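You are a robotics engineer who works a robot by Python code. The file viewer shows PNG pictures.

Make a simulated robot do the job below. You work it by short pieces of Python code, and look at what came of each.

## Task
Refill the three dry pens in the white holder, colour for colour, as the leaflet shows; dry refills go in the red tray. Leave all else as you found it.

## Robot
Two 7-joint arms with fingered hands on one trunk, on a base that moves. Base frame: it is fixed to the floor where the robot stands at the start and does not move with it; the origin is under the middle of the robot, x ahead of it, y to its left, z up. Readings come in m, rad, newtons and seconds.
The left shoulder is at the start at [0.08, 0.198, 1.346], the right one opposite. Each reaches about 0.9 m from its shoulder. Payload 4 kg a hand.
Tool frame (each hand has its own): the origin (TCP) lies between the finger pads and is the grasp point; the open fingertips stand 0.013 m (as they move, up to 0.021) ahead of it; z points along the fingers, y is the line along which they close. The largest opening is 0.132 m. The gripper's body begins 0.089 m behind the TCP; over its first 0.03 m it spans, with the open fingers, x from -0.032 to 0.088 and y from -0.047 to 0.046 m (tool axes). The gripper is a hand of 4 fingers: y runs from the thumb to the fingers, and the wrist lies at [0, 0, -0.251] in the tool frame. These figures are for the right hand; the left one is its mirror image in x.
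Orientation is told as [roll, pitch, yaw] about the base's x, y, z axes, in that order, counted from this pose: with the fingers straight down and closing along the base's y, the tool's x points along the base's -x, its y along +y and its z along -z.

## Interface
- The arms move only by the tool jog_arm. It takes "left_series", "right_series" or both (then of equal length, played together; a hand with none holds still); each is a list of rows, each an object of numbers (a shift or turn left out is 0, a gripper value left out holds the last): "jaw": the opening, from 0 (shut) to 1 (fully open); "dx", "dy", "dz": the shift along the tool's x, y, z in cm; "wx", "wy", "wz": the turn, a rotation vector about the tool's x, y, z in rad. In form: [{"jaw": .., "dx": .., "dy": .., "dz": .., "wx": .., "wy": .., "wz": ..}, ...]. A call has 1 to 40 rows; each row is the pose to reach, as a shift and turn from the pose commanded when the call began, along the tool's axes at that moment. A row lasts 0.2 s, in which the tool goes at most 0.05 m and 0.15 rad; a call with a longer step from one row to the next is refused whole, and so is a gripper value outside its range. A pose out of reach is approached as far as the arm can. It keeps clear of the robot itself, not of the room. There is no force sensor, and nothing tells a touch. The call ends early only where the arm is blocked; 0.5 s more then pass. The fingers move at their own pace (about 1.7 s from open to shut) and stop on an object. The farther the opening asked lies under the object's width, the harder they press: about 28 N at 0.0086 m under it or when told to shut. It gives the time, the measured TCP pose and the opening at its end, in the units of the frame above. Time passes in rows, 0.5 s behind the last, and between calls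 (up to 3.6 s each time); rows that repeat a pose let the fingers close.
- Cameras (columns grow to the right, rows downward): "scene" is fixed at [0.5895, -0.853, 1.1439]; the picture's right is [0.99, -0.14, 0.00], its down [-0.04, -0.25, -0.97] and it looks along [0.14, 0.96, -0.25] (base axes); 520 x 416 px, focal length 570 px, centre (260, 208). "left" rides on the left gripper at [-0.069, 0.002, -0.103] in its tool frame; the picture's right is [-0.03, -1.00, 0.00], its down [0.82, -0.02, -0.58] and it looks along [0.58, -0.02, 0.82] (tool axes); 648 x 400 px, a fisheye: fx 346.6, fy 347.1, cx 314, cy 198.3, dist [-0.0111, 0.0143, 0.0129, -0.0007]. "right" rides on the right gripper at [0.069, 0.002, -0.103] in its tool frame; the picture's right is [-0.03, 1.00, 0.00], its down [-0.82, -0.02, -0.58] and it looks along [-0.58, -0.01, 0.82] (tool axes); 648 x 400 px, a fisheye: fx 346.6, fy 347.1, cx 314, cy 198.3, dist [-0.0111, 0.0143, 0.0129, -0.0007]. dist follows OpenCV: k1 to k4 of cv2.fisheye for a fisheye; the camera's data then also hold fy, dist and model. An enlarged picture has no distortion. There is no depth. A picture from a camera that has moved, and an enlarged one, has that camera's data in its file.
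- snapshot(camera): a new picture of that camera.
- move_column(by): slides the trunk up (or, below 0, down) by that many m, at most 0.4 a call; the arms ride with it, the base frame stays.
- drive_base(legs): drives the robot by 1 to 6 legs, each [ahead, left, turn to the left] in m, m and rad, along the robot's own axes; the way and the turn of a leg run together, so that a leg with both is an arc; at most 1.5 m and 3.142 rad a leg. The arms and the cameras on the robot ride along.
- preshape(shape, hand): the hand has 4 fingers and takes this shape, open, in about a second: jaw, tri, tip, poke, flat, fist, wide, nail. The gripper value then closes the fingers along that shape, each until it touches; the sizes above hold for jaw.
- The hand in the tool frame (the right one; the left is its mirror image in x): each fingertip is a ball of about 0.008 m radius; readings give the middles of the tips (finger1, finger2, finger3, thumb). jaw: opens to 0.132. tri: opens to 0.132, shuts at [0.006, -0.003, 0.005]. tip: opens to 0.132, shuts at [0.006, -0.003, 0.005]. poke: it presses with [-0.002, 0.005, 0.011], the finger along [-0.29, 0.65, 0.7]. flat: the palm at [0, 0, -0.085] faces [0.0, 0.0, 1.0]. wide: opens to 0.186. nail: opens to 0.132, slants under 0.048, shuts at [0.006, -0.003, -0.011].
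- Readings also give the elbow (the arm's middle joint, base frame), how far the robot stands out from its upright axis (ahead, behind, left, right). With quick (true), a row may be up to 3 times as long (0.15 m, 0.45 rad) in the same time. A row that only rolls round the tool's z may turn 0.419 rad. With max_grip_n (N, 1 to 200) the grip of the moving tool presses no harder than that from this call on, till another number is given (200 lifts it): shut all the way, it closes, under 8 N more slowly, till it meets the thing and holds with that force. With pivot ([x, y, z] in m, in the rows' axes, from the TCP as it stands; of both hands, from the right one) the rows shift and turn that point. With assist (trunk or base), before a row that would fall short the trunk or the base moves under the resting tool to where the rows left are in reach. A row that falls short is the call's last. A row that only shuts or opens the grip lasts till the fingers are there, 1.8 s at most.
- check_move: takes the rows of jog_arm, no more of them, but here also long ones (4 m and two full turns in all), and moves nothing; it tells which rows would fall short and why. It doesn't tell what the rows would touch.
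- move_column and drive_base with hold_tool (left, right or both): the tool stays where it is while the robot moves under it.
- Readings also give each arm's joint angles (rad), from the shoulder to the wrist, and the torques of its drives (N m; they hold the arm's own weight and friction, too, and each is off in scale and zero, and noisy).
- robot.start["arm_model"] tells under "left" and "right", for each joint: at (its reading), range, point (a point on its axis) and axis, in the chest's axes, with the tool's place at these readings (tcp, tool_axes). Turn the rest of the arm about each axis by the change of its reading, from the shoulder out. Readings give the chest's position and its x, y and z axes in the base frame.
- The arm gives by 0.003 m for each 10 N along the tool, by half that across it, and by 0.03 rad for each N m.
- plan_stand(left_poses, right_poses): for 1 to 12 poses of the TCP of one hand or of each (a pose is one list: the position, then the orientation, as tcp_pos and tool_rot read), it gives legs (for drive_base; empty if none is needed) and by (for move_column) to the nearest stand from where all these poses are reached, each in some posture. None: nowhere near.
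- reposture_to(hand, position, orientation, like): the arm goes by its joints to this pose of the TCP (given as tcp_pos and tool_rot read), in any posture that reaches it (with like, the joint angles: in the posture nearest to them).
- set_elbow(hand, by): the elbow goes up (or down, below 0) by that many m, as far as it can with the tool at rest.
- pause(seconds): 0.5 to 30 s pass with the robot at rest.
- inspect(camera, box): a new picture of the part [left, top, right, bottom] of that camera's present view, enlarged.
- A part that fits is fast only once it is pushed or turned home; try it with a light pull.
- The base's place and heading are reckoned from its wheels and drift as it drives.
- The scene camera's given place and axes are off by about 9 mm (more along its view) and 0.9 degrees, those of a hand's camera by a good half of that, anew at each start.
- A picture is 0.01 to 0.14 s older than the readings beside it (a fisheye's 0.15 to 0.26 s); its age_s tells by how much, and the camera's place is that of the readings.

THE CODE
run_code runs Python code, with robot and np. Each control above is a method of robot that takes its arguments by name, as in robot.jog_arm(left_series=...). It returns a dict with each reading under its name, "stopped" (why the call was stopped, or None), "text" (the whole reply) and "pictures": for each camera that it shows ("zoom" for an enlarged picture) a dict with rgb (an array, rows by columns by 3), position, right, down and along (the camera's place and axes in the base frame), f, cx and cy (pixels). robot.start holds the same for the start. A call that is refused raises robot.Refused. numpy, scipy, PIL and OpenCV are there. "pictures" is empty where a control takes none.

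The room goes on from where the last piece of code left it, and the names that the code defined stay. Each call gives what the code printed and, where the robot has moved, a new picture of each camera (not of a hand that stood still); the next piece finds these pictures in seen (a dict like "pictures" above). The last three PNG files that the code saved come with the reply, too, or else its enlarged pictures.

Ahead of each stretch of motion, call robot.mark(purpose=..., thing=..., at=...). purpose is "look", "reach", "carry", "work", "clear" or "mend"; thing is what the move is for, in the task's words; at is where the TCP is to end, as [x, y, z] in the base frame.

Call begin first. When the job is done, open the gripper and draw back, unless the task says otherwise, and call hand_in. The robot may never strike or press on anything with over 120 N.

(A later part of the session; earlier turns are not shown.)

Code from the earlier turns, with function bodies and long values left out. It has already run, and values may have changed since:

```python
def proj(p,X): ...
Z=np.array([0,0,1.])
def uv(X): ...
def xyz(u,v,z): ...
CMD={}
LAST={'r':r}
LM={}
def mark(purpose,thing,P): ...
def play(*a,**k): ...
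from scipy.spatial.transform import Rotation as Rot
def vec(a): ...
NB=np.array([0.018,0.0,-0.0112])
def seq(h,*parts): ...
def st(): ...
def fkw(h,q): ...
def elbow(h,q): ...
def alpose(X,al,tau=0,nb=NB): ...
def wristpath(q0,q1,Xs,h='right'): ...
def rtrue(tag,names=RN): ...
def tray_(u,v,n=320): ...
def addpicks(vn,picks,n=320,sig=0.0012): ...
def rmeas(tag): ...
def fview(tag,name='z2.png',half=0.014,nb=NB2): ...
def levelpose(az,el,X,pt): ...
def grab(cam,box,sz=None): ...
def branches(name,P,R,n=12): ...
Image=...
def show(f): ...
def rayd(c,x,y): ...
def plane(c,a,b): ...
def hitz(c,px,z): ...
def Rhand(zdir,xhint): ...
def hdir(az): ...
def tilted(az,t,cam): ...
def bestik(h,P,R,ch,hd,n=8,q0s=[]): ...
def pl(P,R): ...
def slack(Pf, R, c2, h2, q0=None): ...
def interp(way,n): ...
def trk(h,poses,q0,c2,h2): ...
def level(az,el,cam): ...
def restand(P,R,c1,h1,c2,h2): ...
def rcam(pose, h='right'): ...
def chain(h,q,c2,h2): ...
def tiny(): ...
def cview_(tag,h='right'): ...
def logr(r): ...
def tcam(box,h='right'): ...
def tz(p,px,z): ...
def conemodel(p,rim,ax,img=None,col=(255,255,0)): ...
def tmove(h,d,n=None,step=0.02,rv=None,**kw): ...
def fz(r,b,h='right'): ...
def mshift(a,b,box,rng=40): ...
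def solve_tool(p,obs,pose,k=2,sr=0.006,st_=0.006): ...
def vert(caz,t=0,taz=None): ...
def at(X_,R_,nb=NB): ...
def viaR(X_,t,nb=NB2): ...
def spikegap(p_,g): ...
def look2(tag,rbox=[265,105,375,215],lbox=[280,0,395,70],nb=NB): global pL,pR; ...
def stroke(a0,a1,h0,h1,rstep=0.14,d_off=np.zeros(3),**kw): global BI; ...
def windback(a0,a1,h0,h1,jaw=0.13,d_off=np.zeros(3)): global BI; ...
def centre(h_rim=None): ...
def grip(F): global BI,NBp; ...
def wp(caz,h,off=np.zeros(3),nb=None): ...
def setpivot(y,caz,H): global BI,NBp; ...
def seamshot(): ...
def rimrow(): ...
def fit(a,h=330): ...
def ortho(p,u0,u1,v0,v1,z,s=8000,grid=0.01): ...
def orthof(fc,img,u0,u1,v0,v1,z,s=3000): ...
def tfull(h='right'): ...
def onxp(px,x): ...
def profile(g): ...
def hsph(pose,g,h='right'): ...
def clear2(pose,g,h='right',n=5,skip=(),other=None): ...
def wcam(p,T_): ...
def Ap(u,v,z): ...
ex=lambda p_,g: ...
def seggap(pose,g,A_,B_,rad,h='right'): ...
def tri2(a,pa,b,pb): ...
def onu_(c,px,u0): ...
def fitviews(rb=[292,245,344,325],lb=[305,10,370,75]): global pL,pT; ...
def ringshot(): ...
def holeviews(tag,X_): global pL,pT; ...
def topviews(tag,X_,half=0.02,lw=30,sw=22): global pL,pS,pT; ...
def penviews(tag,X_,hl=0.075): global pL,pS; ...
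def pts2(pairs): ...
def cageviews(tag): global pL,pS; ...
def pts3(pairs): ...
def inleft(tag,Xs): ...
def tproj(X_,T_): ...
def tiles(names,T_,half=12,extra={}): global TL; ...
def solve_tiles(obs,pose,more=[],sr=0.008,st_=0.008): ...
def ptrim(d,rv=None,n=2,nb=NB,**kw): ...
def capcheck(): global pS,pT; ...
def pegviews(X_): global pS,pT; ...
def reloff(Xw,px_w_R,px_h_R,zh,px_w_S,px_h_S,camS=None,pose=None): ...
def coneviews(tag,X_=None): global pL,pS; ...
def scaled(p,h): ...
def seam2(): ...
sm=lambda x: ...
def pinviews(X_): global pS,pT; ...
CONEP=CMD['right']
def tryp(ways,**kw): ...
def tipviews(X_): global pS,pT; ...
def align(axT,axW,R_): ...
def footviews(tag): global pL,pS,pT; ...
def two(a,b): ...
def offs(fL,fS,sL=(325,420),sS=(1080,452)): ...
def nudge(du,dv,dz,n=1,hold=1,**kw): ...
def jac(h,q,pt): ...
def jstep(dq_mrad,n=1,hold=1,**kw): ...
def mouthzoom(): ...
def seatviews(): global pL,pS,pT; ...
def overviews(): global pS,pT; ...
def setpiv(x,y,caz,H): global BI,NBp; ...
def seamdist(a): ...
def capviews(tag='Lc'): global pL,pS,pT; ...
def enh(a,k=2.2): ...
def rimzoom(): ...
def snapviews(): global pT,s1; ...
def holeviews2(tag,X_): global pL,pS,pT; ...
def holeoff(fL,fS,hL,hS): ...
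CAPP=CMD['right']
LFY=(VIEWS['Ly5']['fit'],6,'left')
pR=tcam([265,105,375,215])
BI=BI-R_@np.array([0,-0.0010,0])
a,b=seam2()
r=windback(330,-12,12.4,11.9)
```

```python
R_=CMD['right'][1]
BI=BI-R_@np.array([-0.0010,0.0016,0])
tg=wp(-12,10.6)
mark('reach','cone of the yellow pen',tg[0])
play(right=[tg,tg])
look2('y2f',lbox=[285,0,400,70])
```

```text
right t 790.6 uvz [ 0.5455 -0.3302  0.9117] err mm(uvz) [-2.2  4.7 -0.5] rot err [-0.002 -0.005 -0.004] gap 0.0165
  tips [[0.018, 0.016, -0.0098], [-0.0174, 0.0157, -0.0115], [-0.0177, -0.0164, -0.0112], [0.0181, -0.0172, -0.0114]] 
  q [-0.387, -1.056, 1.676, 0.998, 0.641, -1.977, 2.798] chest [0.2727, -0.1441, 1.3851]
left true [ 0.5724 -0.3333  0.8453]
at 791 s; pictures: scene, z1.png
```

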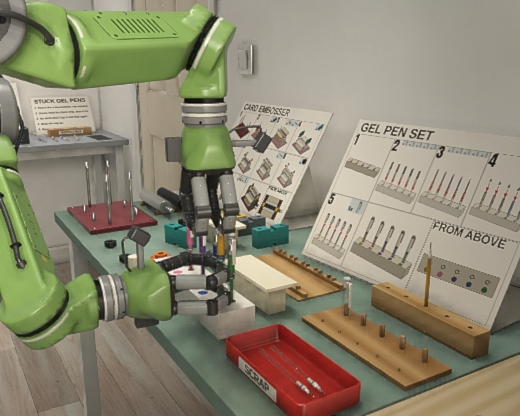

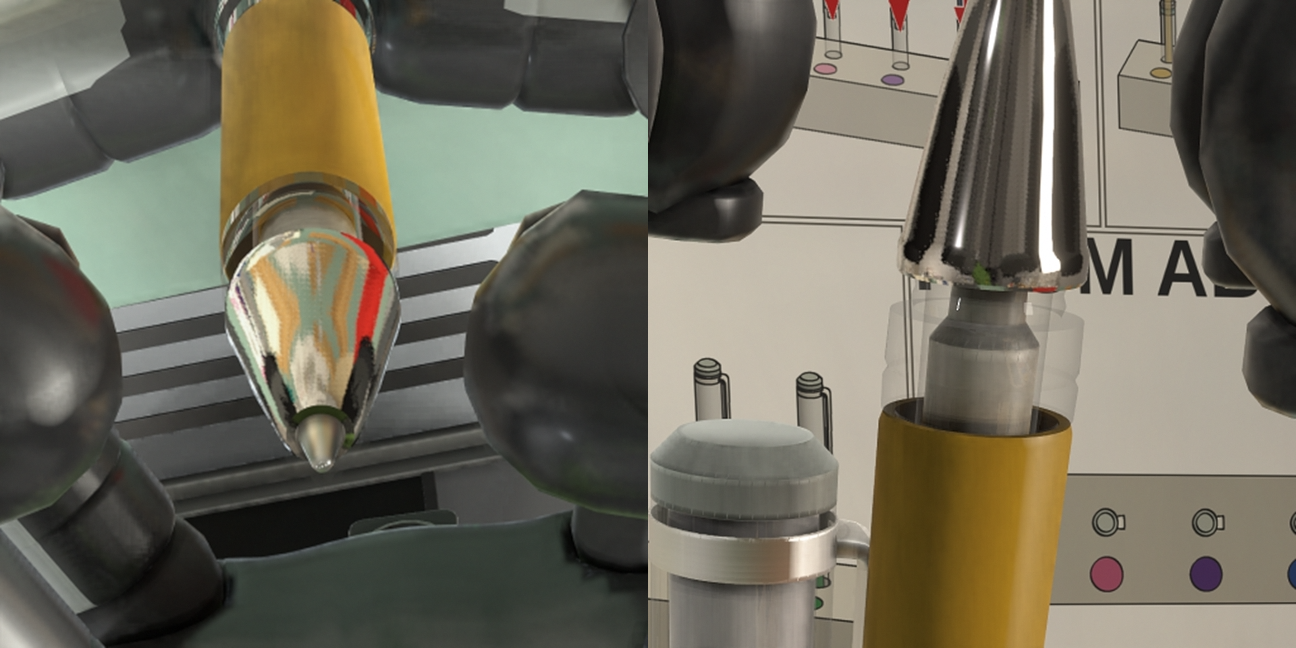

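```python
r=robot.pause(seconds=0.5);logr(r)
print(uv(np.array(r['right_tcp_pos'])) if 'right_tcp_pos' in r else [k for k in r])
look2('y2g',lbox=[285,0,400,70])
```

```text
[ 0.5457 -0.3302  0.9118]
left true [ 0.5723 -0.3333  0.8453]
at 791 s; pictures: scene, z1.png
```

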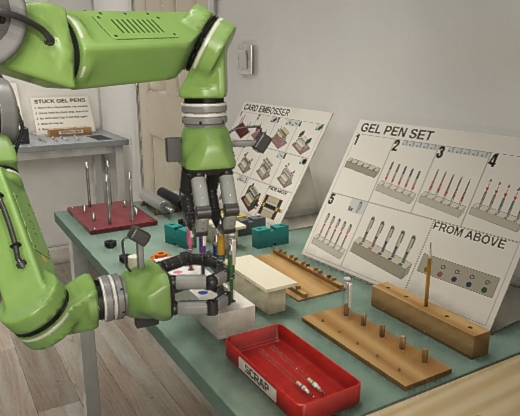

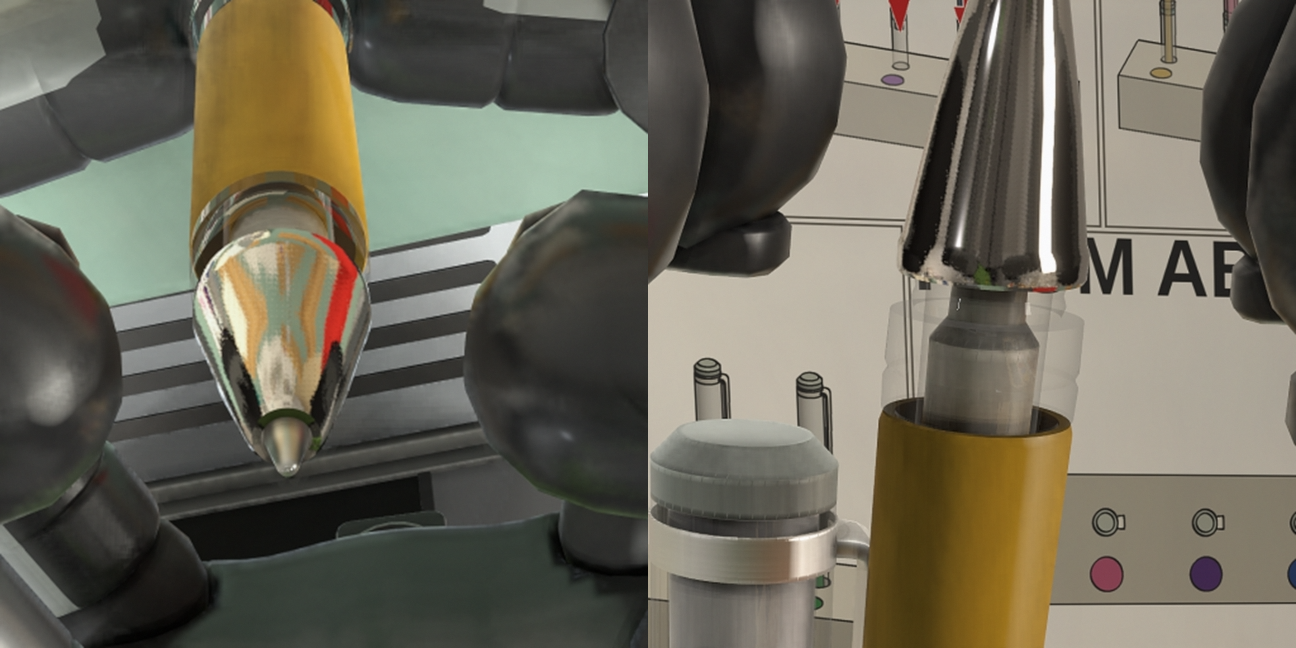

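```python
t=grip(5)
look2('y2h',lbox=[285,0,400,70])
```

```text
tips [[17.2, 8.1, -10.7], [-18.1, 5.7, -11.7], [-18.1, -5.6, -12.7], [17.5, -10.4, -11.5]]
left true [ 0.5723 -0.3332  0.8452]
at 793 s; pictures: scene, right, z1.png
```

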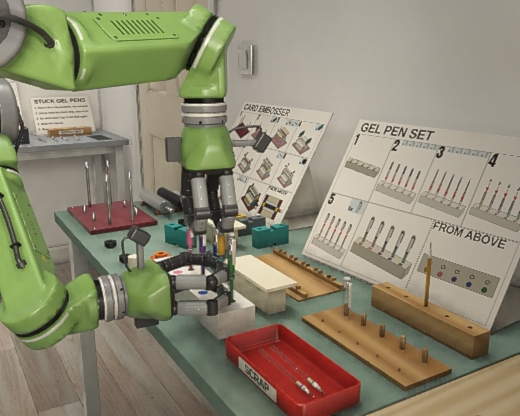

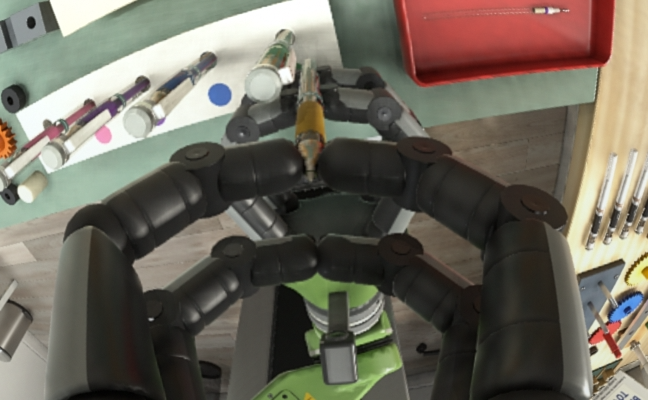

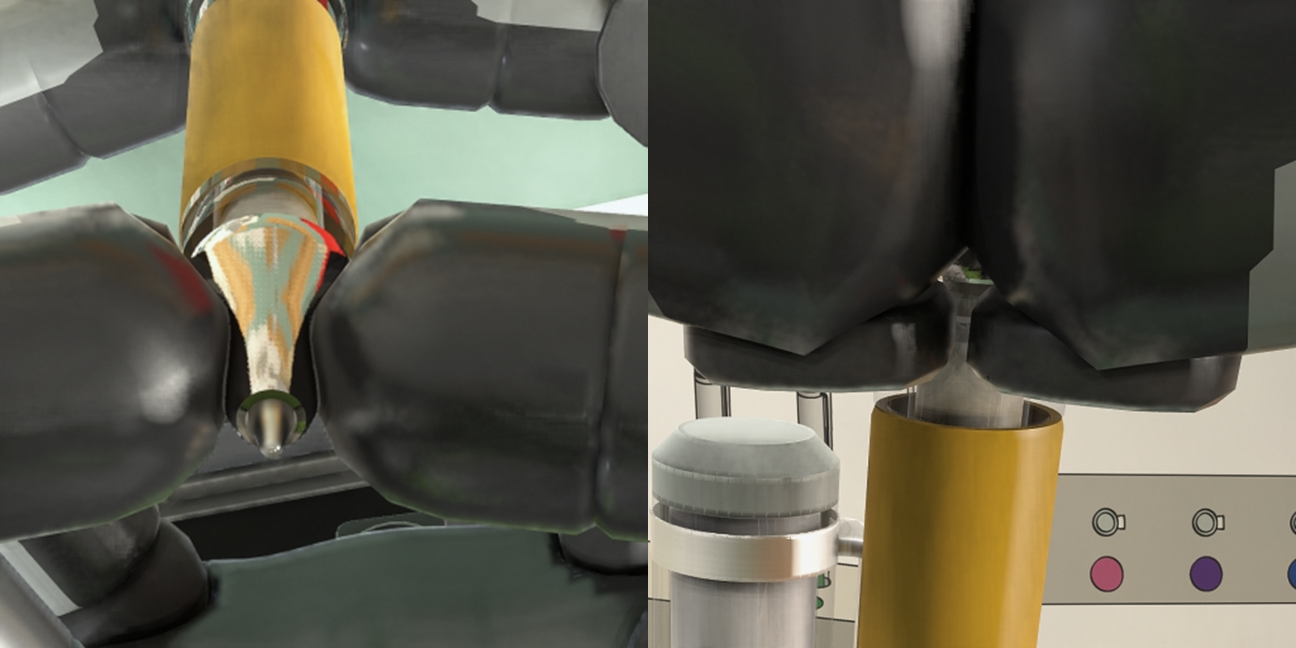

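```python
setpiv(0.0183,-0.0013,-12,10.6)
mark('work','cone of the yellow pen',wp(135,11.2)[0])
r=stroke(-12,135,10.6,11.2)
look2('y2i',lbox=[285,0,400,70])
a,b=seam2();Image.fromarray(np.hstack([a,b])).save('z2.png')
```

```text
right t 797.6 uvz [ 0.5766 -0.3457  0.9138] err mm(uvz) [-3.1  3.7  1. ] rot err [ 0.003 -0.01  -0.006] gap 0.0021
  tips [[0.0172, 0.0081, -0.0107], [-0.0181, 0.0057, -0.0117], [-0.0181, -0.0056, -0.0127], [0.0175, -0.0104, -0.0115]] 
  q [-0.305, -0.771, 1.349, 1.187, 0.763, -2.187, 0.272] chest [0.2728, -0.1441, 1.3851]
left true [ 0.5725 -0.3331  0.8452]
at 798 s; pictures: scene, right, z1.png, z2.png
```

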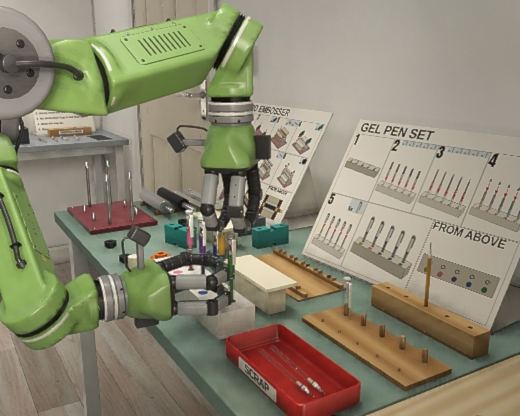

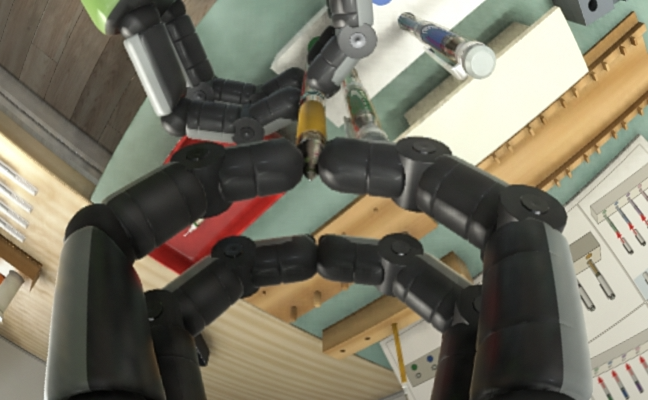

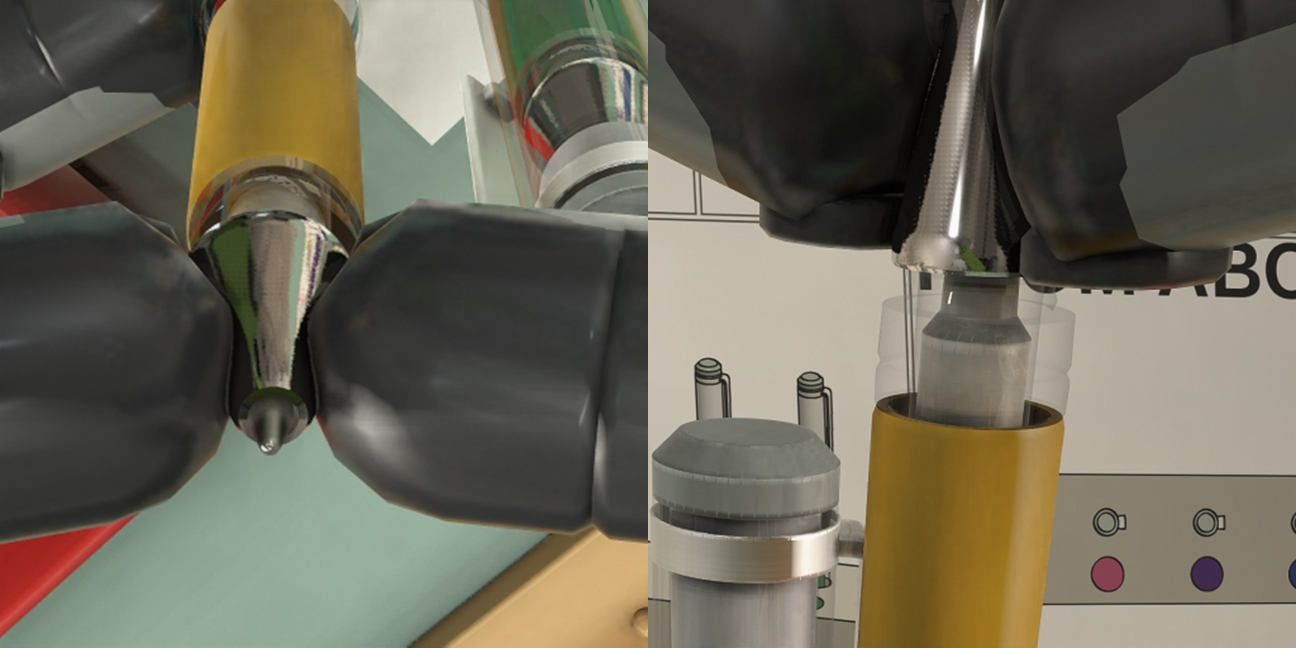

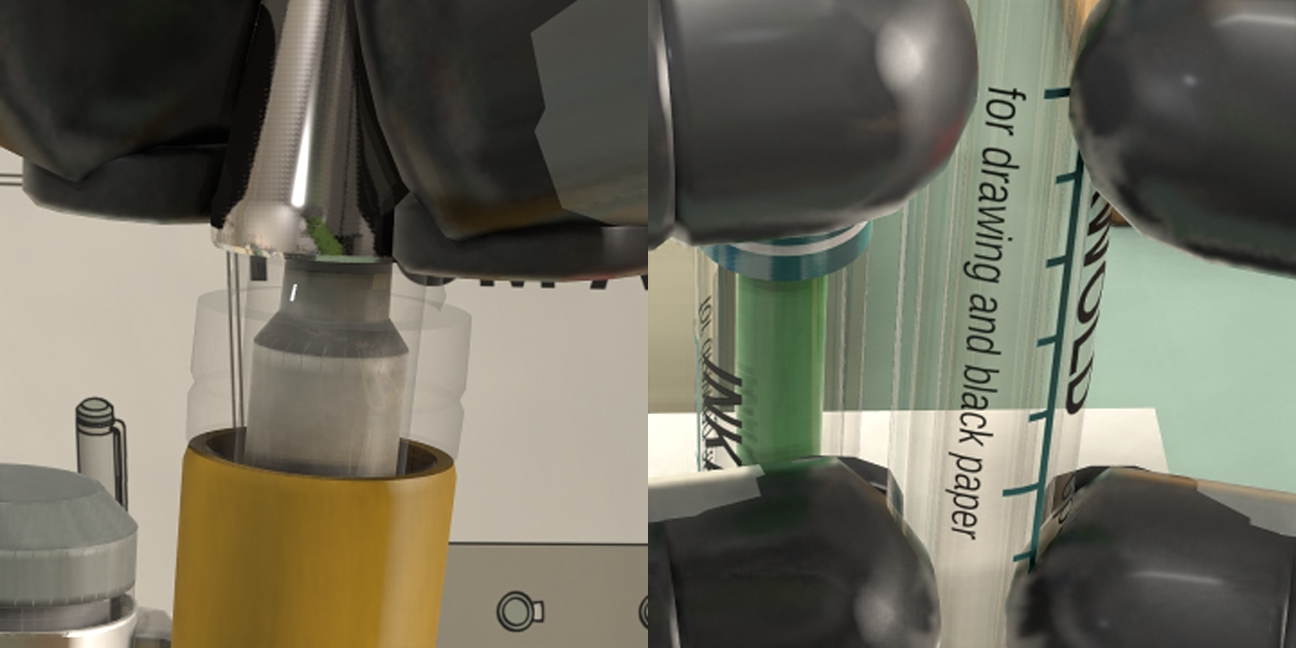

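```python
po=[wp(135+25*t,11.2+0.5*t) for t in (0.2,0.5,0.8,1.0)]+[wp(160,13.2),wp(160,14.7),wp(160,14.7),wp(160,14.7)]
mark('work','cone of the yellow pen',po[-1][0])
r=play(right=po)
look2('y2j',lbox=[285,0,400,70])
a,b=seam2();Image.fromarray(np.hstack([a,b])).save('z2.png')
```

```text
right t 799.2 uvz [ 0.5803 -0.3377  0.9163] err mm(uvz) [-3.2  4.7  0. ] rot err [ 0.    -0.006 -0.007] gap 0.0021
  tips [[0.0172, 0.0081, -0.0107], [-0.0181, 0.0057, -0.0117], [-0.0181, -0.0056, -0.0127], [0.0175, -0.0104, -0.0115]] 
  q [-0.325, -0.717, 1.304, 1.201, 0.792, -2.234, -0.117] chest [0.2729, -0.144, 1.3851]
left true [ 0.5726 -0.333   0.8451]
at 799 s; pictures: scene, right, z1.png, z2.png
```

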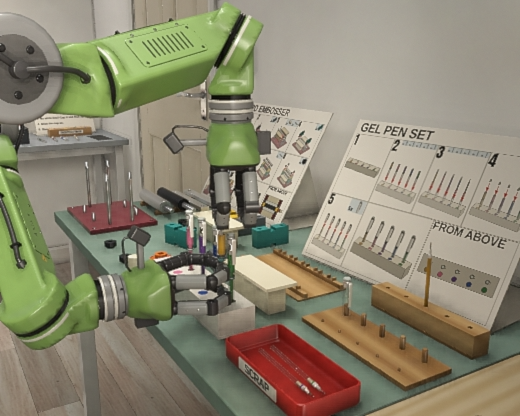

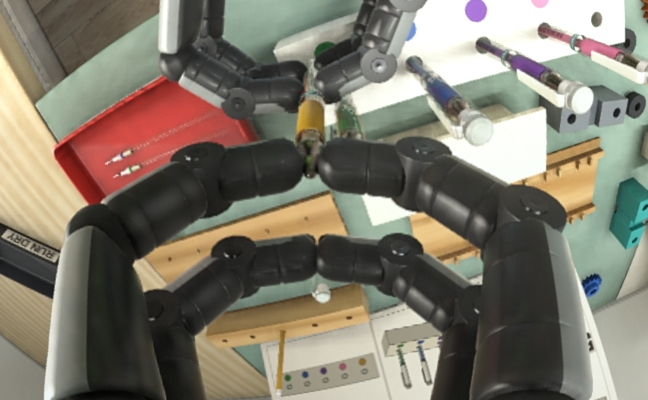

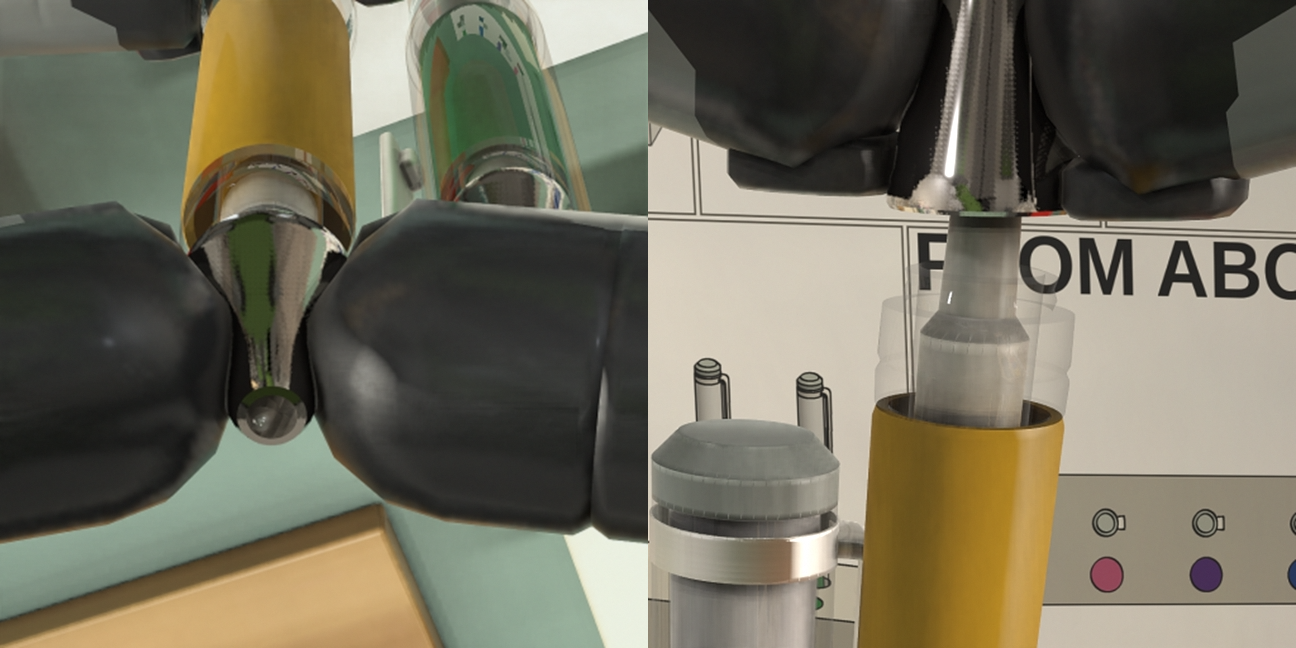

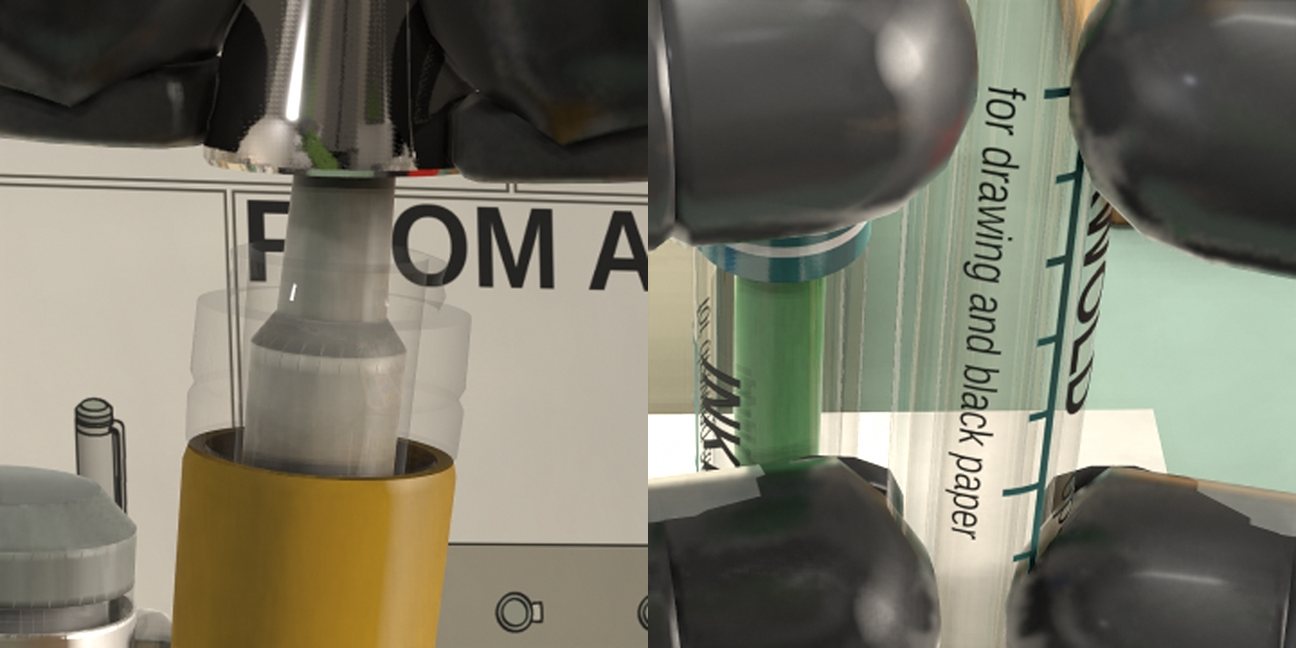

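```python
a0,_=seam2();p0_=tcam([285,130,345,190])['rgb']
r=robot.pause(seconds=2.0);logr(r);print((np.array(r['right_fingertips'])*1000).round(1).tolist())
a1,_=seam2();p1_=tcam([285,130,345,190])['rgb']
Image.fromarray(np.hstack([a0[:330,100:560],a1[:330,100:560]])).resize((1840,660)).save('z1.png')
Image.fromarray(np.hstack([p0_,p1_])).save('z2.png')
print(uv(LM['pin2']),[k for k in LM],uv(CONEP[0]),uv(CAPP[0]))
```

```text
[[17.2, 8.1, -10.7], [-18.1, 5.7, -11.7], [-18.1, -5.6, -12.7], [17.5, -10.4, -11.5]]
[ 0.6994 -0.4325  0.7717] ['dotg', 'dotb', 'dotp', 'dotk', 'doty', 'r4', 'r5', 'FAk', 'FAp', 'FAb', 'FAg', 'ry', 'By', 'Bk', 'Bp', 'Bg', 'tp', 'tg', 'holeg', 'holeb', 'holep', 'holek', 'holey', 'topg', 'topb', 'topp', 'topk', 'topy', 'cFR', 'cBR', 'cFRb', 'cFL', 'gear', 'rp', 'rg', 'ty', 'peg1', 'peg5', 'pin1', 'pin2', 'pin5', 'gr1', 'gr2', 'teal', 'w2', 'Bb', 'cBL', 'w1', 'peg2', 'peg3', 'pin3', 'bc', 'bc1', 'pin1b', 'pin2b', 'pin3b', 'pin5b', 'pin4', 'peg4'] [ 0.6819 -0.4371  0.7644] [ 0.7462 -0.4159  0.8051]
at 801 s; pictures: scene, z1.png, z2.png
```

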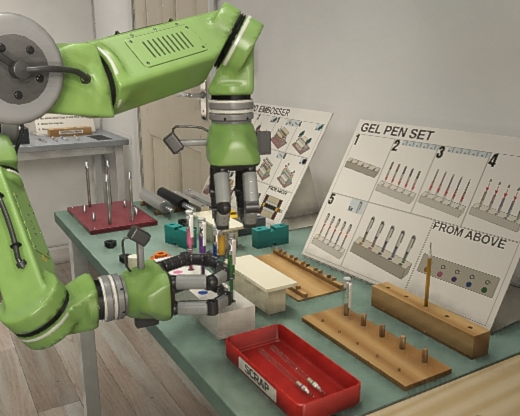

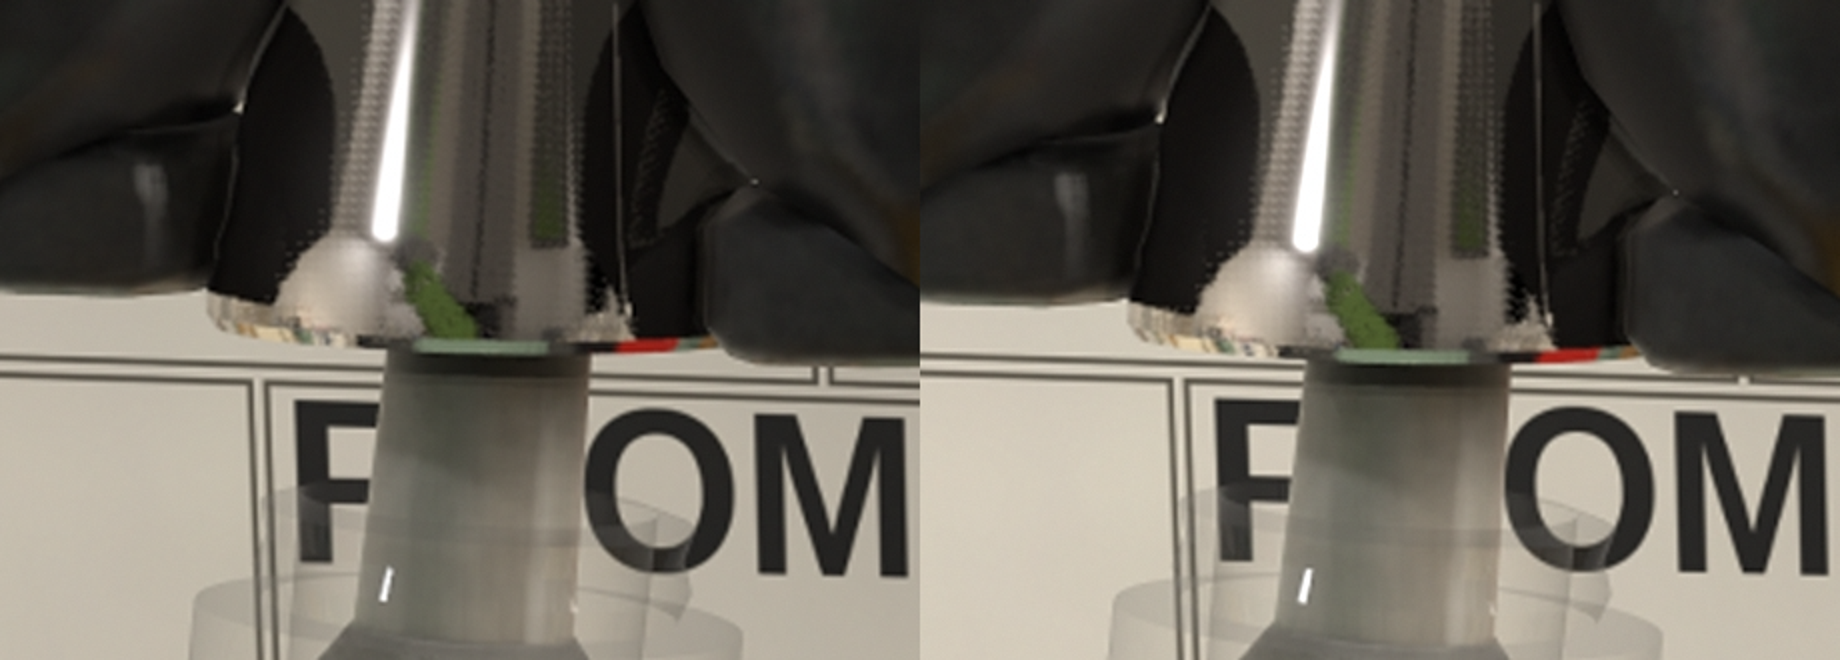

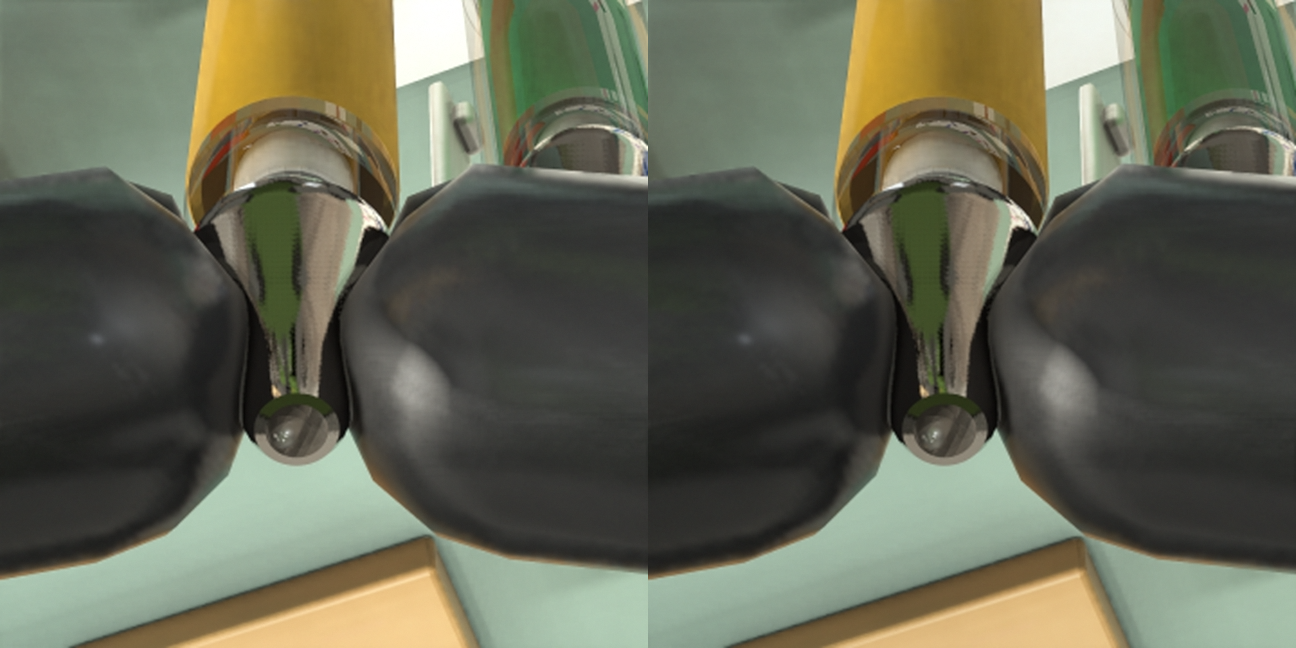

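```python
pT=tcam([285,130,345,190])
print((tz(pT,(296,431),-0.0185)*1000).round(1),(tz(pT,(294,255),-0.003)*1000).round(1))
CONEP_purple=CONEP
hov=(CONEP[0]+Z*0.009,CONEP[1])
print(Rot.from_matrix(vert(0).T@CONEP[1]).as_rotvec())
up=wp(160,38)
po=seq('right',([up],dict(step=0.008,n=4,ease=False)),
   ([at(xyz(0.625,-0.385,0.945),vert(85)),at(xyz(0.695,-0.432,0.86),vert(15)),(hov[0]+Z*0.03,hov[1]),hov],dict(step=0.035,rstep=0.165,blend=1.5)))
print(len(po),max(Rot.from_matrix(a[1].T@b[1]).magnitude() for a,b in zip(po,po[1:])),max(np.linalg.norm(a[0]-b[0]) for a,b in zip(po,po[1:])))
c2,h2,q=st();Q,E=trk('right',po,q['right'],c2,h2);print(np.max(E),Q[-1].round(2),np.abs(np.diff(Q,axis=0)).max(0).round(2))
for p in po[::3]: print(uv(p[0]+p[1]@NB).round(3))
```

```text
[ 19.6  -1.4 -18.5] [19.1 -1.6 -3. ]
[0. 0. 0.]
27 0.15945409644671238 0.021115364512827427
1.0108911909673543e-06 [-0.01 -0.17  1.01  0.49  0.47 -1.58  2.03] [0.02 0.05 0.06 0.04 0.03 0.07 0.13]
[ 0.567 -0.336  0.933]
[ 0.567 -0.336  0.951]
[ 0.573 -0.341  0.95 ]
[ 0.591 -0.355  0.948]
[ 0.613 -0.374  0.946]
[ 0.64  -0.392  0.928]
[ 0.668 -0.41   0.895]
[ 0.692 -0.429  0.856]
[ 0.7   -0.437  0.799]
at 801 s; pictures: 5524_zoom.png
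```

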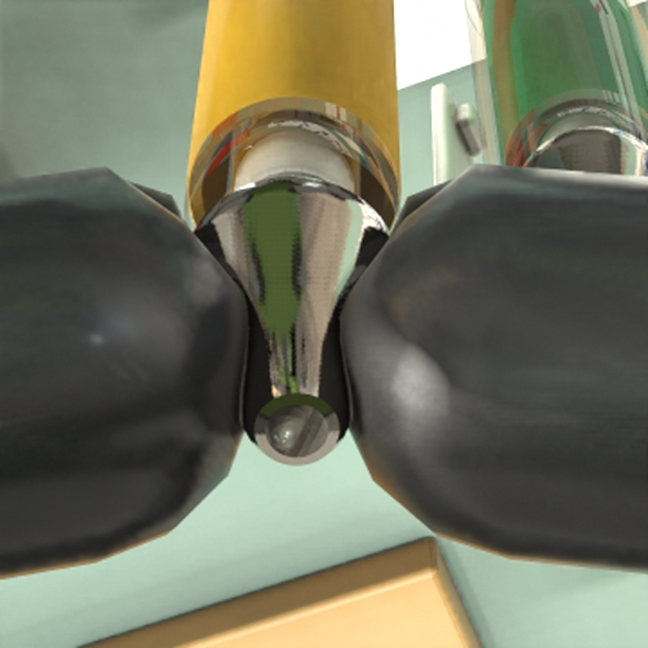

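```python
po=seq('right',([up],dict(step=0.008,n=4,ease=False)),
   ([at(xyz(0.625,-0.385,0.945),vert(85)),at(xyz(0.695,-0.432,0.86),vert(15)),(hov[0]+Z*0.03,hov[1]),hov],dict(step=0.03,rstep=0.15,blend=1.5)))
ms=max(Rot.from_matrix(a[1].T@b[1]).magnitude() for a,b in zip(po,po[1:]));print(len(po),ms)
cl=[clear2(p,0.004,n=2,other=LFY) for p in po];print(cl[4::3],cl[-1])
assert ms<0.15
mark('carry','cone of the yellow pen',hov[0])
r=play(right=po+[hov]*2)
tiles(['pin1','pin3','pin4','pin5','peg2','peg3','peg4','peg5','gr1','gr2','teal','w2','w1','bc','bc1'],(CMD['right'][0]+vec([-2.8,3.6,1.2])/1000,CMD['right'][1]))
pinviews(LM['pin2'])
```

```text
29 0.14712634015954668
[{'green': 41.5, 'blue': 54.6}, {'green': 39.7, 'blue': 58.3}, {'green': 42.1, 'blue': 74.4}, {'green': 54.1, 'other': 82.1}, {'green': 54.5, 'other': 82.5}, {'green': 54.0, 'other': 78.7}, {'green': 66.5, 'tray': 75.3}, {'board': 35.5, 'pegs': 38.7}, {'board': 9.8, 'table': 16.2}] {'board': 9.8, 'table': 16.2}
right t 807.5 uvz [ 0.6785 -0.4339  0.7749] err mm(uvz) [-3.4  3.2  1.5] rot err [-0.    -0.01  -0.005] gap 0.0013
  tips [[0.0177, 0.007, -0.0118], [-0.0181, 0.0057, -0.0117], [-0.0181, -0.0056, -0.0127], [0.0191, -0.0109, -0.0109]] 
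  q [-0.019, -0.216, 1.077, 0.459, 0.456, -1.56, 2.032] chest [0.2719, -0.1439, 1.3857]
peg2 out [309.   1.]
peg3 out [467.  11.]
peg5 out [660.  57.]
gr1 out [-117.  241.]
gr2 out [-149.  229.]
teal out [-201.  225.]
w2 out [-159.  194.]
w1 out [-105.  258.]
at 808 s; pictures: scene, right, z1.png, z2.png
```

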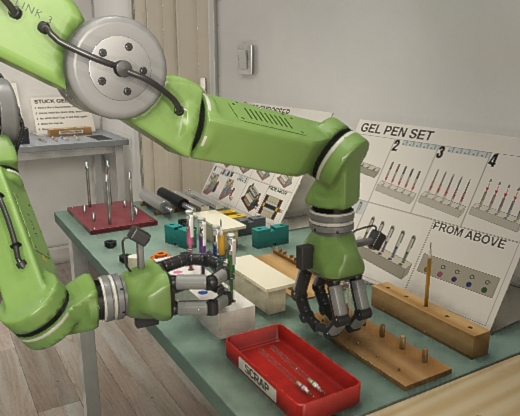

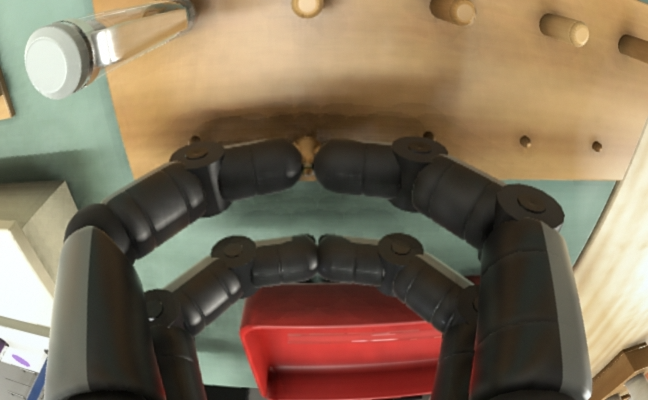

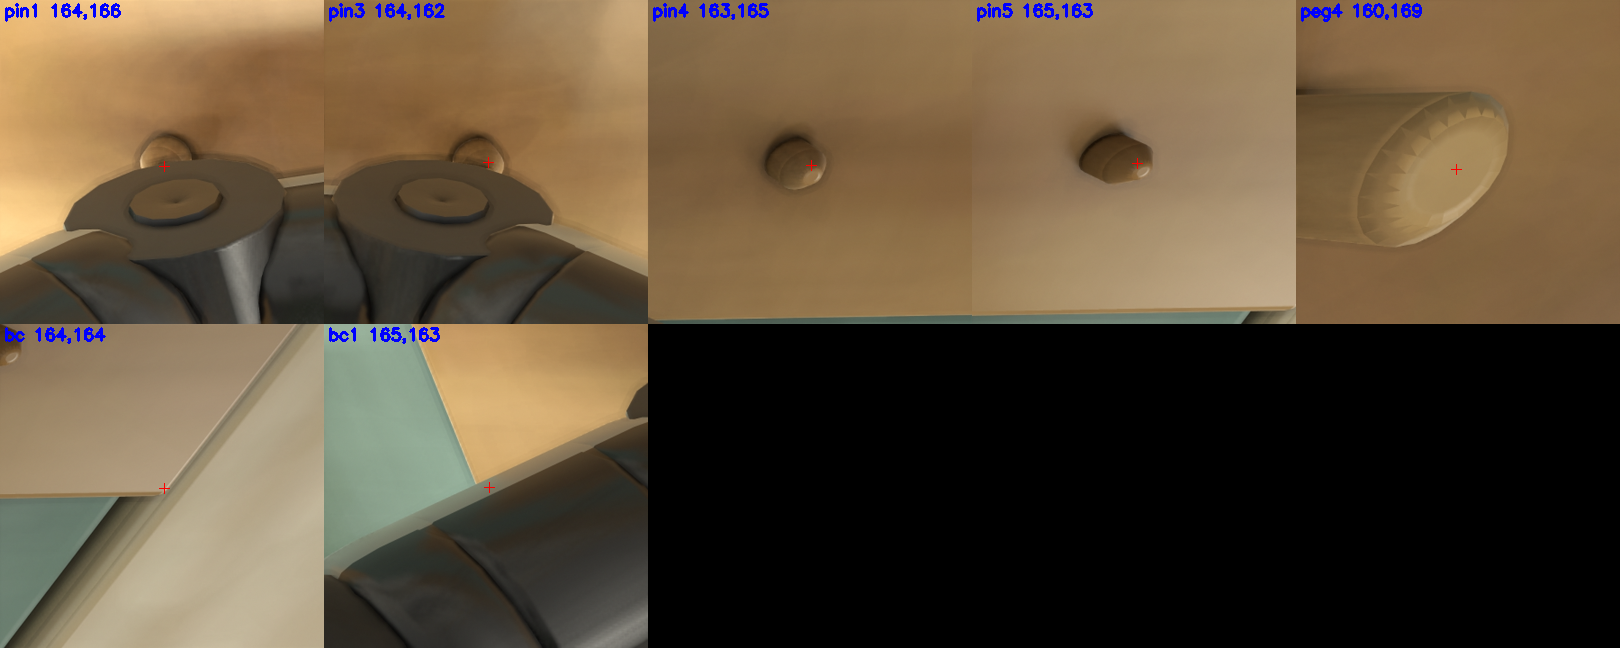

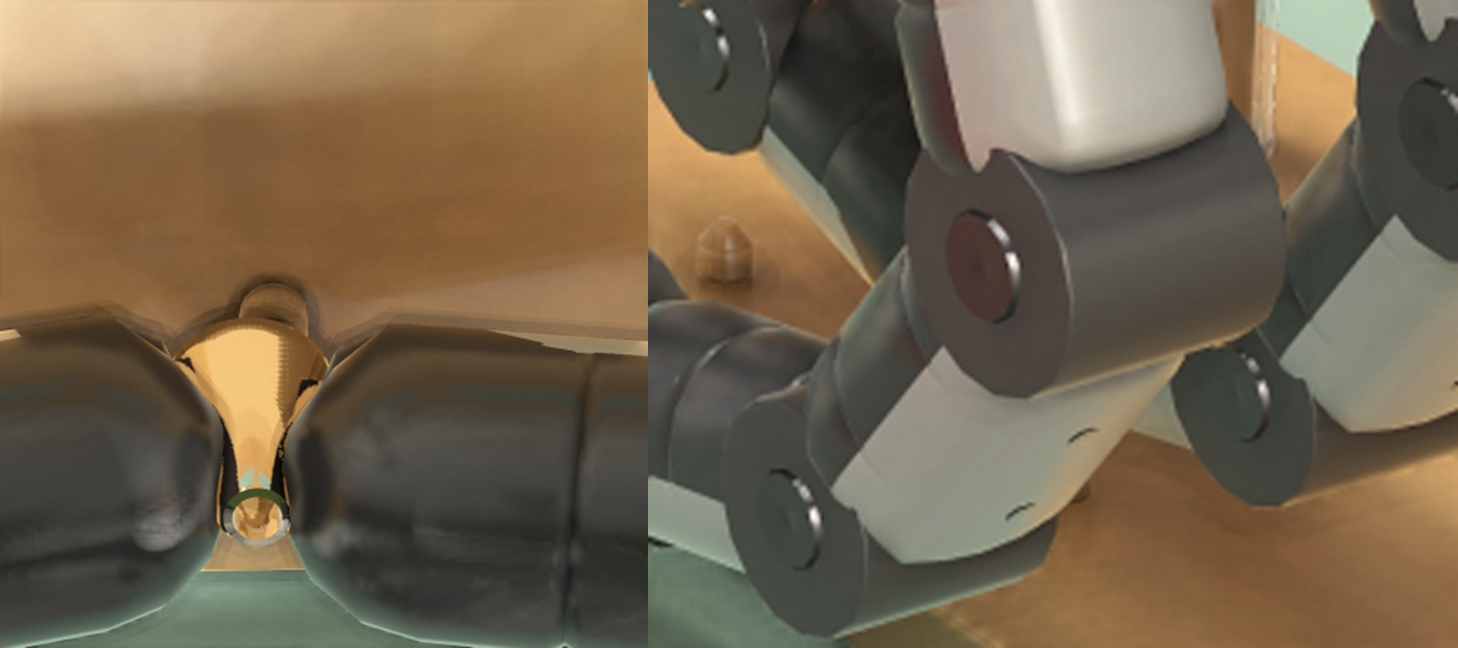

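```python
T_=solve_tiles({'pin4':(157,173),'pin5':(171,172),'peg4':(162,167),'bc':(165,168)},CMD['right'])
print('pin2 top in tool',(T_[1].T@(LM['pin2']-T_[0])*1000).round(1),'base',(T_[1].T@(LM['pin2b']-T_[0])*1000).round(1))
print('pin base px pred',proj(wcam(pT,T_),LM['pin2b']).round(),'seen ~ (276,312)')
for z in (-0.003,-0.002,-0.001): print((tz(pT,(252,386),z)*1000).round(1),(tz(pT,(257,517),z-0.0155)*1000).round(1))
zb=(T_[1].T@(LM['pin2b']-T_[0]))[2];print((tz(pT,(276,314),zb)*1000).round(1))
```

```text
pinch true [ 0.697  -0.4351  0.7839] minus cmd [-2.9  2.  -0.7] rot [-0.0013 -0.001   0.0014] res [0.11 0.36 0.02 0.29]
pin2 top in tool [20.4 -2.6  1. ] base [20.4 -2.6  5.1]
pin base px pred [253. 309.] seen ~ (276,312)
[19.6 -2.6 -3. ] [ 20.5  -2.1 -18.5]
[19.1 -2.6 -2. ] [ 19.9  -2.1 -17.5]
[18.5 -2.6 -1. ] [ 19.3  -2.1 -16.5]
[20.  -1.3  5.1]
at 808 s; pictures: none, as the robot has not moved
```

```python
P_,R_=CMD['right']
a=(P_+R_@np.array([0,0.0013,0.002]),R_);b=(P_+R_@np.array([0,0.0013,0.0088]),R_)
mark('carry','cone of the yellow pen',b[0])
r0=LAST['r']
r=play(right=[a,((a[0]+b[0])/2,R_),b,b,b])
print(fz(r,r0))
pinviews(LM['pin2'])
```

```text
right t 808.6 uvz [ 0.6801 -0.4356  0.7682] err mm(uvz) [-1.8  2.8  3.6] rot err [-0.    -0.01  -0.005] gap 0.0019
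  tips [[0.0177, 0.007, -0.0118], [-0.0181, 0.0057, -0.0117], [-0.0181, -0.0056, -0.0127], [0.0188, -0.011, -0.0107]] 
  q [-0.014, -0.195, 1.047, 0.45, 0.445, -1.536, 2.018] chest [0.272, -0.1438, 1.3857]
[ 0.38 -0.37 -0.84 -0.18 -0.03 -0.09  0.02]
at 809 s; pictures: scene, right, z2.png
```

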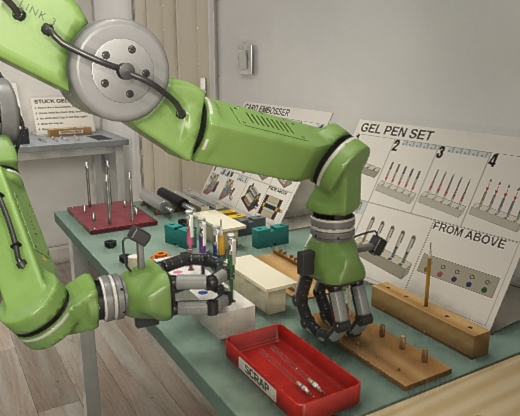

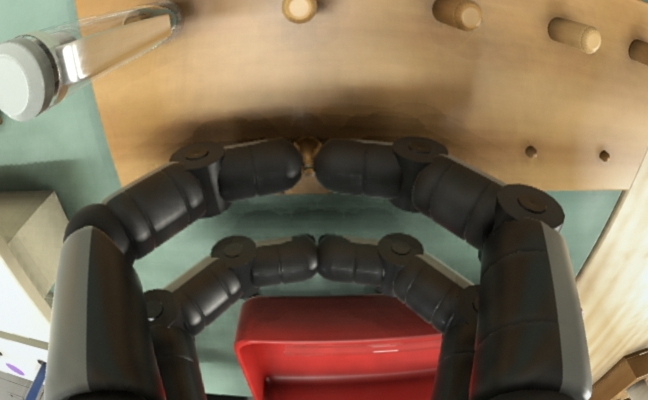

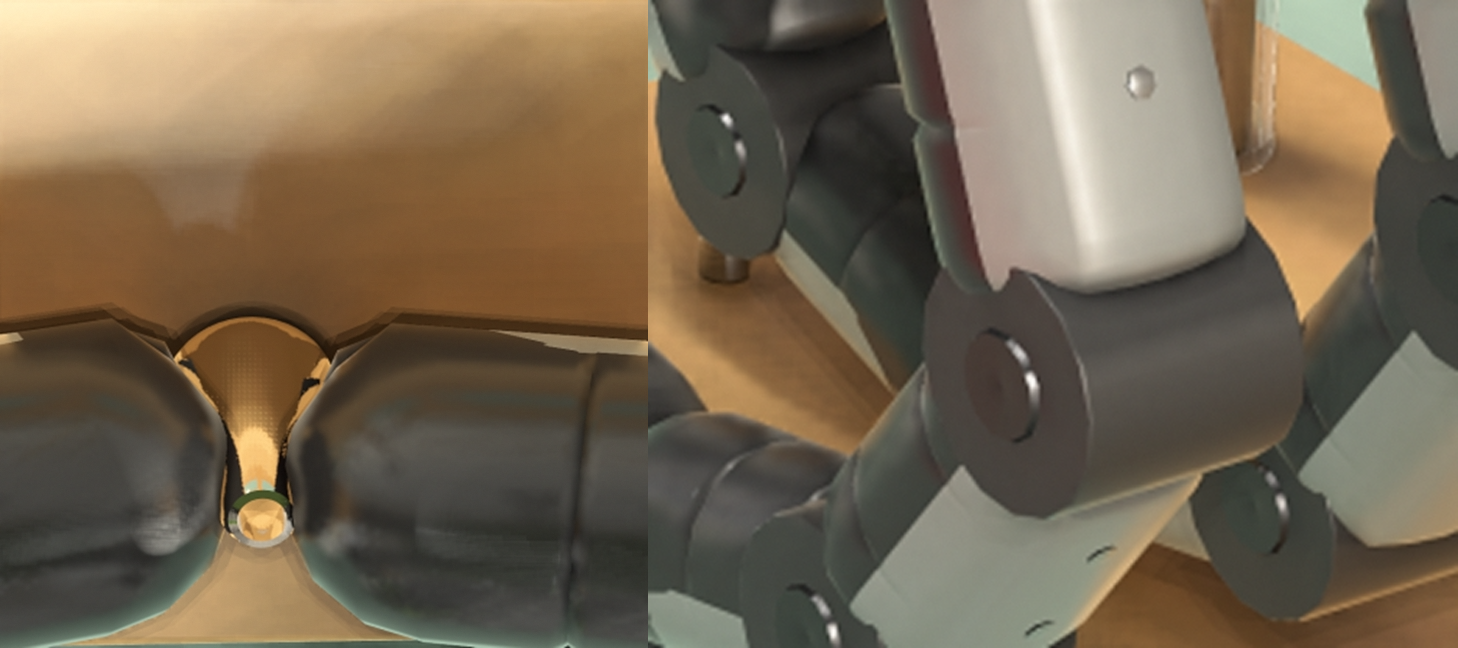

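```python
CONEP=CMD['right']
mark('clear','cone of the yellow pen',CONEP[0]+Z*0.002)
r=play(right=[CONEP,(CONEP[0]+Z*0.001,CONEP[1]),(CONEP[0]+Z*0.002,CONEP[1])],rjaw=0.13)
pinviews(LM['pin2'])
print((tz(pT,(252,386),-0.003)*1000).round(1))
```

```text
right t 810.7 uvz [ 0.6788 -0.4352  0.7692] err mm(uvz) [-3.1  3.2  2.6] rot err [-0.    -0.01  -0.003] gap 0.0166
  tips [[0.0184, 0.0157, -0.011], [-0.0181, 0.0158, -0.011], [-0.0184, -0.0161, -0.0098], [0.0175, -0.0161, -0.011]] 
  q [-0.016, -0.199, 1.051, 0.45, 0.447, -1.539, 2.021] chest [0.2721, -0.1439, 1.3857]
[19.6 -2.6 -3. ]
at 811 s; pictures: scene, right, z2.png
```

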